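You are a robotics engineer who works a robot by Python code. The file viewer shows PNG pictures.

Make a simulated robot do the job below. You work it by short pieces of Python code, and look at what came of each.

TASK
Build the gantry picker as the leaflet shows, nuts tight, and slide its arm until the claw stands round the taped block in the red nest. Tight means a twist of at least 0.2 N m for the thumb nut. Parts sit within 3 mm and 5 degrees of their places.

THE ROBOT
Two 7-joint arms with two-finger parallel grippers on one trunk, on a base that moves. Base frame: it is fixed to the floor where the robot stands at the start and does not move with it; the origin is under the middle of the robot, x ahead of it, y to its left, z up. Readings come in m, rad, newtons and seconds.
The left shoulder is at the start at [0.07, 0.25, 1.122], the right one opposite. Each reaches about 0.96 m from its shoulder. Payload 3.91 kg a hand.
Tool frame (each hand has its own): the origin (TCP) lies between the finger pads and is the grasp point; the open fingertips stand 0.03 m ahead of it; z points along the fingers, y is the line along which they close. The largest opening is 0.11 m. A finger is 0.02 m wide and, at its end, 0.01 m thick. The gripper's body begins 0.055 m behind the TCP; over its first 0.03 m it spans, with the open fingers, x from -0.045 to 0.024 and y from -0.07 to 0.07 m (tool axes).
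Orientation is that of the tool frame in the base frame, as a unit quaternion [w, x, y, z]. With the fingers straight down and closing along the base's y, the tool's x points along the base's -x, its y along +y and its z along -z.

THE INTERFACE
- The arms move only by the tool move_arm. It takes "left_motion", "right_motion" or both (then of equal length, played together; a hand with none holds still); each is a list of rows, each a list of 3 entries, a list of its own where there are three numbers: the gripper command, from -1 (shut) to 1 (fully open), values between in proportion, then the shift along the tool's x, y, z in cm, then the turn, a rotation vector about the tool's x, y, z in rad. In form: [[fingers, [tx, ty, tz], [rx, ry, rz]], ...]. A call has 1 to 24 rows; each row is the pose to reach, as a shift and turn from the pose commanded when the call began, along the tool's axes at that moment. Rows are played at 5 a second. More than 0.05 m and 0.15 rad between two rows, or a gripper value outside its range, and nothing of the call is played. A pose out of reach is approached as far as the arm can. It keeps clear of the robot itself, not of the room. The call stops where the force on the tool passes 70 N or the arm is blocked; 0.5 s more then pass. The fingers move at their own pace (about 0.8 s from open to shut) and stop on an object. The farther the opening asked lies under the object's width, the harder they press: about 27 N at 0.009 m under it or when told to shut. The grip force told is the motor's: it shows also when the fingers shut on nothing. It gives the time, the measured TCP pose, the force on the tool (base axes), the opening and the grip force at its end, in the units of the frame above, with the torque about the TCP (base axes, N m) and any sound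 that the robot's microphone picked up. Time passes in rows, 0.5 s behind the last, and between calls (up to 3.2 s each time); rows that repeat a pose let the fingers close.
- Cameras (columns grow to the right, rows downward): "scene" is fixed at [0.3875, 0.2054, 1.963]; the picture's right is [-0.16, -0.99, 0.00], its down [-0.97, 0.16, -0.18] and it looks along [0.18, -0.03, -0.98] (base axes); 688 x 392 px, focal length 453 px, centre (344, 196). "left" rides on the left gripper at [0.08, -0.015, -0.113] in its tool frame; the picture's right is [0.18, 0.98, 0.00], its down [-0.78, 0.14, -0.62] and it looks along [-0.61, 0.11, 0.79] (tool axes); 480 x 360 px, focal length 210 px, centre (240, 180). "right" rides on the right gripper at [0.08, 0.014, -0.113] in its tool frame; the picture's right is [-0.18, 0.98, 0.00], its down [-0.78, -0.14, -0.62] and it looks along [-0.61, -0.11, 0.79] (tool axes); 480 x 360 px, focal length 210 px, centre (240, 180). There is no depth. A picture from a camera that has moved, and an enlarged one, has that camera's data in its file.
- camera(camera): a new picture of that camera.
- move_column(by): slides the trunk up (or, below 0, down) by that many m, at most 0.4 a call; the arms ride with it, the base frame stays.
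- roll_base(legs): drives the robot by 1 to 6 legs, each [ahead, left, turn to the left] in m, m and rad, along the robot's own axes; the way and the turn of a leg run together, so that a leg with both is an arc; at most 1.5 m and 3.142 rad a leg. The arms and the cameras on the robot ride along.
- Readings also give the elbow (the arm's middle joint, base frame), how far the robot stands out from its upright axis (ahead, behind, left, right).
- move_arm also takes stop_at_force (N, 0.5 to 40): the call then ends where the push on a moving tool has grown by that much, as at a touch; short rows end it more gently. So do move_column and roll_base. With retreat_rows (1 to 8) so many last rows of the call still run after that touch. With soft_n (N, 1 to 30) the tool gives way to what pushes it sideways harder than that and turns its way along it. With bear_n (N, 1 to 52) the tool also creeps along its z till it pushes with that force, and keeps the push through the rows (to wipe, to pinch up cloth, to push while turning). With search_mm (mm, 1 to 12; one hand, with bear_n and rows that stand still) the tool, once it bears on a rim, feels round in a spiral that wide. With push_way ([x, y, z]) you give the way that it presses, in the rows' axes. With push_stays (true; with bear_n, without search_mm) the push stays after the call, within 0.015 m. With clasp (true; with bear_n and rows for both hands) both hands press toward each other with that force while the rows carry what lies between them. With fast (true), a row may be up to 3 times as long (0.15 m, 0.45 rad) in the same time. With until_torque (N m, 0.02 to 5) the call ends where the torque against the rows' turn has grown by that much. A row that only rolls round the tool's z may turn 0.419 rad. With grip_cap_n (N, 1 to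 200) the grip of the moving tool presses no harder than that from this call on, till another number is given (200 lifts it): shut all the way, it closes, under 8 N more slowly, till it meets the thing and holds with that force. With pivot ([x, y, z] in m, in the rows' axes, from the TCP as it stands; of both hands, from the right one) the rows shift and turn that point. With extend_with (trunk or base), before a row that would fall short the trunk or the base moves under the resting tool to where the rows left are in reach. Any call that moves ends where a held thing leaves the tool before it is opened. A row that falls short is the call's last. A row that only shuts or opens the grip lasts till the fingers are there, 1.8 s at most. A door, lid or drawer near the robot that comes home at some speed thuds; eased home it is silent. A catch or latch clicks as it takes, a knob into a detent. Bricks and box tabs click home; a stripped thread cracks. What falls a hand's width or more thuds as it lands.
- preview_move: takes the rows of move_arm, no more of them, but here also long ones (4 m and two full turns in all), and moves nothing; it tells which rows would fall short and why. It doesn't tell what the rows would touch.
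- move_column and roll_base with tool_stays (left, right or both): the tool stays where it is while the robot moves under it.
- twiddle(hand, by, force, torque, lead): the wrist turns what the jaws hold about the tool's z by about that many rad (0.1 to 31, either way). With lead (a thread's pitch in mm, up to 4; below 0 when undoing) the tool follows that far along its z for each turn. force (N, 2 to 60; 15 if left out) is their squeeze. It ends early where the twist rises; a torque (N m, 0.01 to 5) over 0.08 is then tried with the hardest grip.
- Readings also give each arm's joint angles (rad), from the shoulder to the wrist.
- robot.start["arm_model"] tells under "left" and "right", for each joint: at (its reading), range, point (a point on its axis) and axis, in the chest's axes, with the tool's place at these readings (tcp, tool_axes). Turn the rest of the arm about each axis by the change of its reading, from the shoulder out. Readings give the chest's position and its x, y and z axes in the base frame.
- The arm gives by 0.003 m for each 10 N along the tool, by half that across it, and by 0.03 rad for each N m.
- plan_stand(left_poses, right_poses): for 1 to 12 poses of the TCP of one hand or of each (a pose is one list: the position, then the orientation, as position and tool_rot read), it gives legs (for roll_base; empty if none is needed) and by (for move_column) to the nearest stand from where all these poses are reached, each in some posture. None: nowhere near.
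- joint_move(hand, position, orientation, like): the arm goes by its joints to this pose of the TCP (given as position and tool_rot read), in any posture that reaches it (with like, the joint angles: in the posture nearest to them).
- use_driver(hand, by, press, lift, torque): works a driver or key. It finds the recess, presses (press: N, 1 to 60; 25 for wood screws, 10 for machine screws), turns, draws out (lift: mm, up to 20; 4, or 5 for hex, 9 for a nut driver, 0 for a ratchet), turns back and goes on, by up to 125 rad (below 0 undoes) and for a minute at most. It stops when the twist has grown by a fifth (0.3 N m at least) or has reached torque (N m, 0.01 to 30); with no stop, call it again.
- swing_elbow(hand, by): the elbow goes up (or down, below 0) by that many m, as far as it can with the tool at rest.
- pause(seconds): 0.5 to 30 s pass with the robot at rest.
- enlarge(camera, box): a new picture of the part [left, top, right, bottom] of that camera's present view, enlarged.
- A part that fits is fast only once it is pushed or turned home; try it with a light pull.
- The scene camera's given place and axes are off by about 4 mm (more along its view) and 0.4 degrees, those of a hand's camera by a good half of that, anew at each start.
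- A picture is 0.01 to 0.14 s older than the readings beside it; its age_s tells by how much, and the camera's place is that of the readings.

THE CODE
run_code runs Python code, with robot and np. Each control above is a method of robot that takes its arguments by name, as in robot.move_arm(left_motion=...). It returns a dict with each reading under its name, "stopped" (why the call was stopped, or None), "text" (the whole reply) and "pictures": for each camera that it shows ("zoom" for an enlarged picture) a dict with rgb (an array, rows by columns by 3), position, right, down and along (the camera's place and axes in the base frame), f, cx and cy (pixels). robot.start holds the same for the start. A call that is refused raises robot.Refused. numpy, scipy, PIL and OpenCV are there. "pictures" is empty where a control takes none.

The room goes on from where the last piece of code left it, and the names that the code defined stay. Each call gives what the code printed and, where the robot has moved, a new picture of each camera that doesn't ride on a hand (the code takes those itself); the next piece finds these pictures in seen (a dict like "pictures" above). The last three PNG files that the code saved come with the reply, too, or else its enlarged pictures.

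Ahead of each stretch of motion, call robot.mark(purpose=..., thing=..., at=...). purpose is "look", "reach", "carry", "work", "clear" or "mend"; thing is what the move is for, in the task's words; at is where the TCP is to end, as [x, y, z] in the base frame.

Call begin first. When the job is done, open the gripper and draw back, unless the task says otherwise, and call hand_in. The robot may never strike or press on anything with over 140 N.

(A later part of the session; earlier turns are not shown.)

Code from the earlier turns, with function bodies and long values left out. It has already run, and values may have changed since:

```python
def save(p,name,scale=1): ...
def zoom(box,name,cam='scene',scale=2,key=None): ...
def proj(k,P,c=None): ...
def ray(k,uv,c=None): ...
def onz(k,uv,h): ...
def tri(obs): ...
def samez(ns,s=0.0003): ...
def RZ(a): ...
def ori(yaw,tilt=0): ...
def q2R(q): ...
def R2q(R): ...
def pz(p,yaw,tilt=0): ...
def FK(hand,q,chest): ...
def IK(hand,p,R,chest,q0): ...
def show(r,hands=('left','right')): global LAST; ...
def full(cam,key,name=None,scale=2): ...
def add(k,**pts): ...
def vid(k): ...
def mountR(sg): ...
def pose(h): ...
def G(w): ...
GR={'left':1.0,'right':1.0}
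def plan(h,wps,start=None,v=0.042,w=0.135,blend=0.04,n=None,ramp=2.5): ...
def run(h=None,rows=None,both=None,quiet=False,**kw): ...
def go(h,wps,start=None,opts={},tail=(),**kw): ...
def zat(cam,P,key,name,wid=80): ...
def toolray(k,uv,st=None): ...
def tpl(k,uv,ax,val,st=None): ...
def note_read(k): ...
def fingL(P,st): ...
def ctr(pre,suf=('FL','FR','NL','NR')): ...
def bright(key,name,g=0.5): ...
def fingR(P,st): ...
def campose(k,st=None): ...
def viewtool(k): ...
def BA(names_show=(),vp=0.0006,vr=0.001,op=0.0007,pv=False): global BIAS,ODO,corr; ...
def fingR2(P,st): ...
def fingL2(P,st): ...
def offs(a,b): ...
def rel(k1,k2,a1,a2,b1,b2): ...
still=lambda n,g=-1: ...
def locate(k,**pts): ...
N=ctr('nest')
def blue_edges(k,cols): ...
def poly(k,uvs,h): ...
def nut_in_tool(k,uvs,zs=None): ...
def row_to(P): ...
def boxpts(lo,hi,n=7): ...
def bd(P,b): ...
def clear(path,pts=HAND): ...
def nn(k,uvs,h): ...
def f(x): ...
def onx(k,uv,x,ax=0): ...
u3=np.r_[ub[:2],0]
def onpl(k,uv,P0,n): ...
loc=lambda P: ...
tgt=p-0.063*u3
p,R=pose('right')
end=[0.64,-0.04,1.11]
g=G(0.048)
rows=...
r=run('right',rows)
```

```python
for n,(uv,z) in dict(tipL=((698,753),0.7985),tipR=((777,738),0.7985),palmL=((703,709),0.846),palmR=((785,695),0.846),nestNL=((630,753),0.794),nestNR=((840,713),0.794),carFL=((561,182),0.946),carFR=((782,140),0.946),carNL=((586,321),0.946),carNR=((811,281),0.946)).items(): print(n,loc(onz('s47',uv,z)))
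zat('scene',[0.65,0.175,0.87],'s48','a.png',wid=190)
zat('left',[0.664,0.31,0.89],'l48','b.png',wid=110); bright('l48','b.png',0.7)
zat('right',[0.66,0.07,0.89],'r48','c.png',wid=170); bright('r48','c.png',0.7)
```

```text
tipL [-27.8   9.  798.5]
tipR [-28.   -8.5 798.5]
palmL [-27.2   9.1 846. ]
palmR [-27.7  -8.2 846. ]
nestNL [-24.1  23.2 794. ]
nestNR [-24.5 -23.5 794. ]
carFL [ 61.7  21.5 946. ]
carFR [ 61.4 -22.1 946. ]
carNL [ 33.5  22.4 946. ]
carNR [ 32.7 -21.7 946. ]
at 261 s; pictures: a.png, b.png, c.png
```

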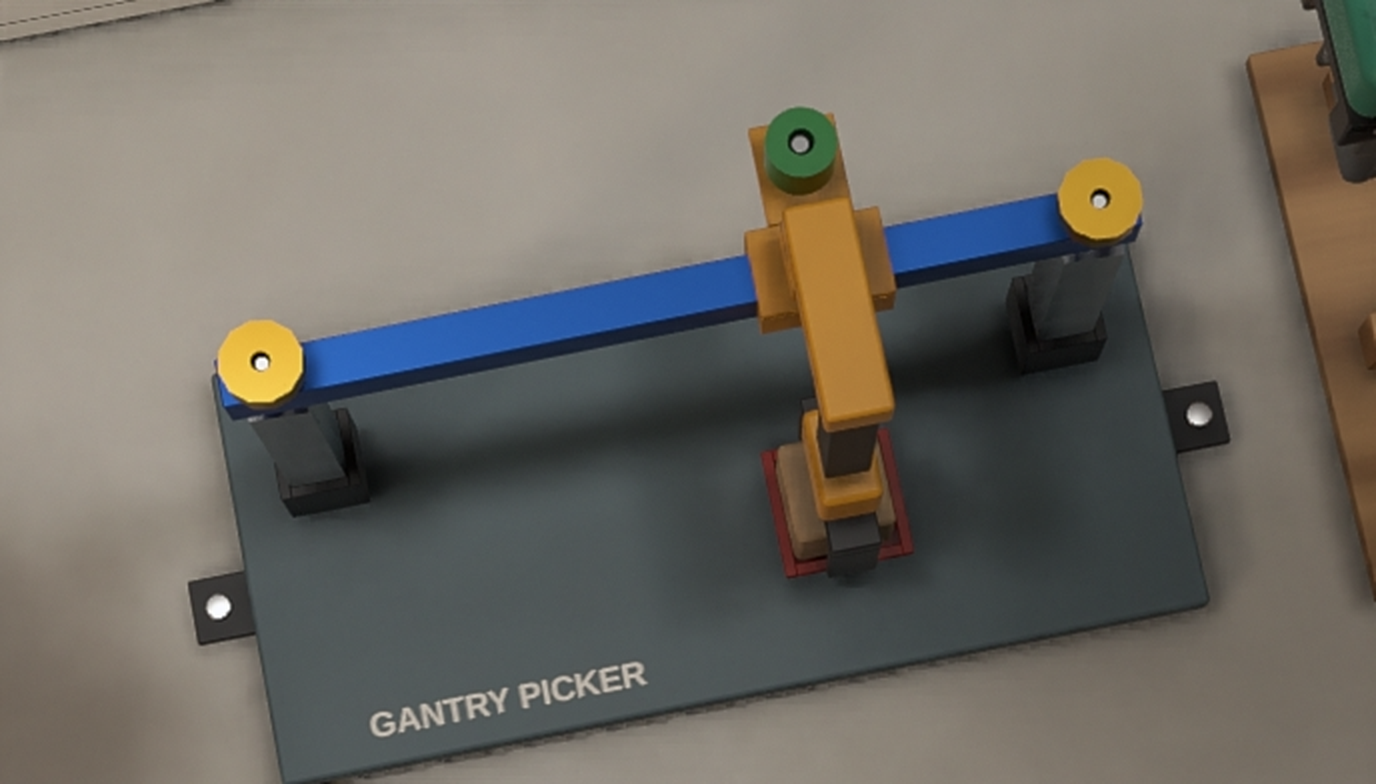

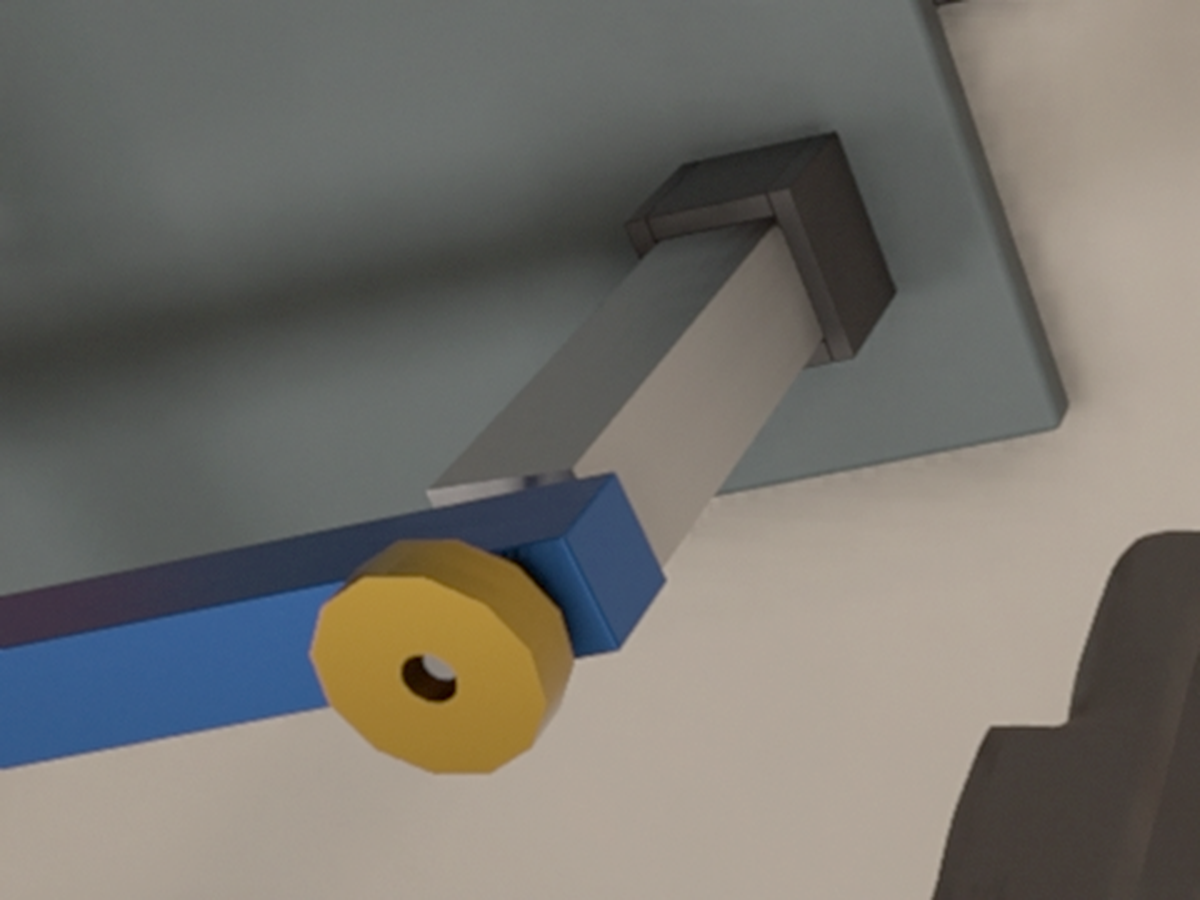

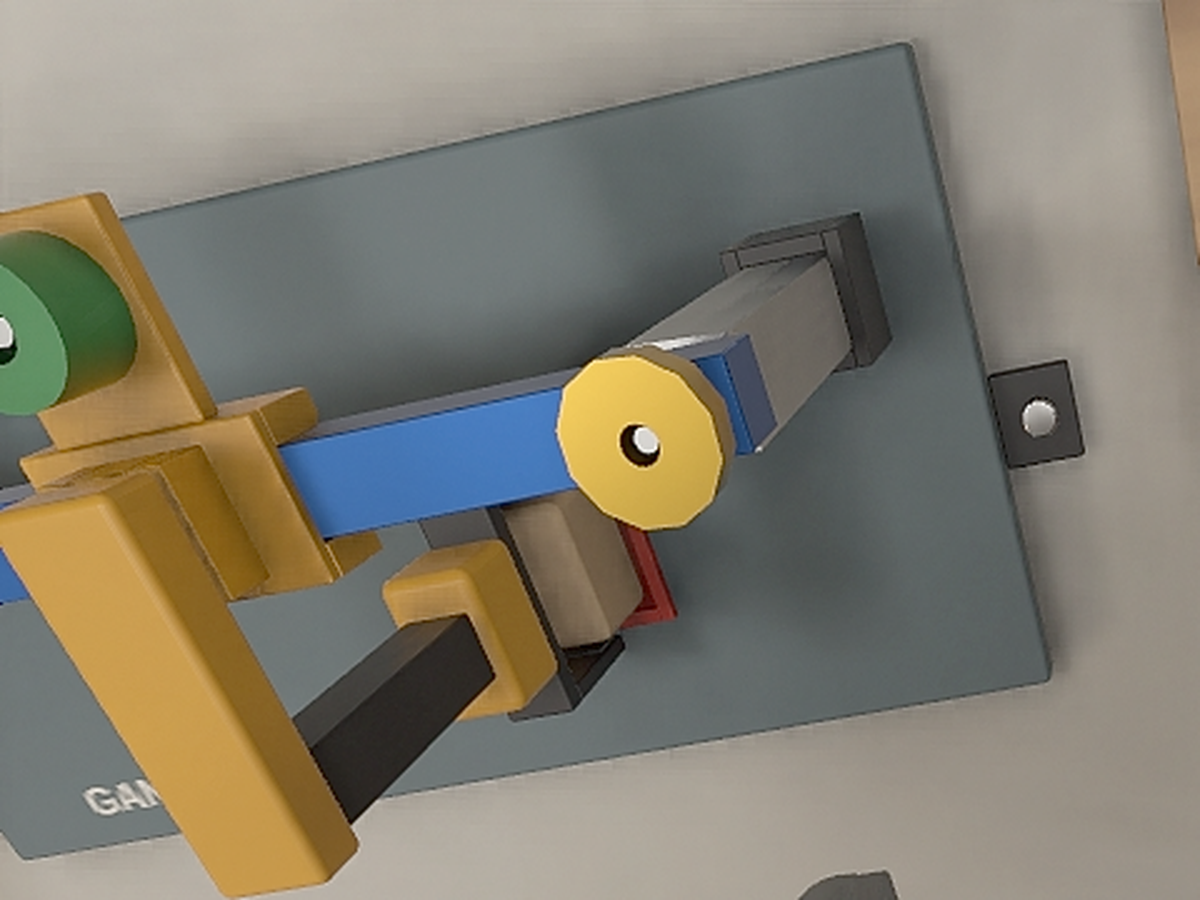

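Request:
hand_in()

```text
Handed in.
```

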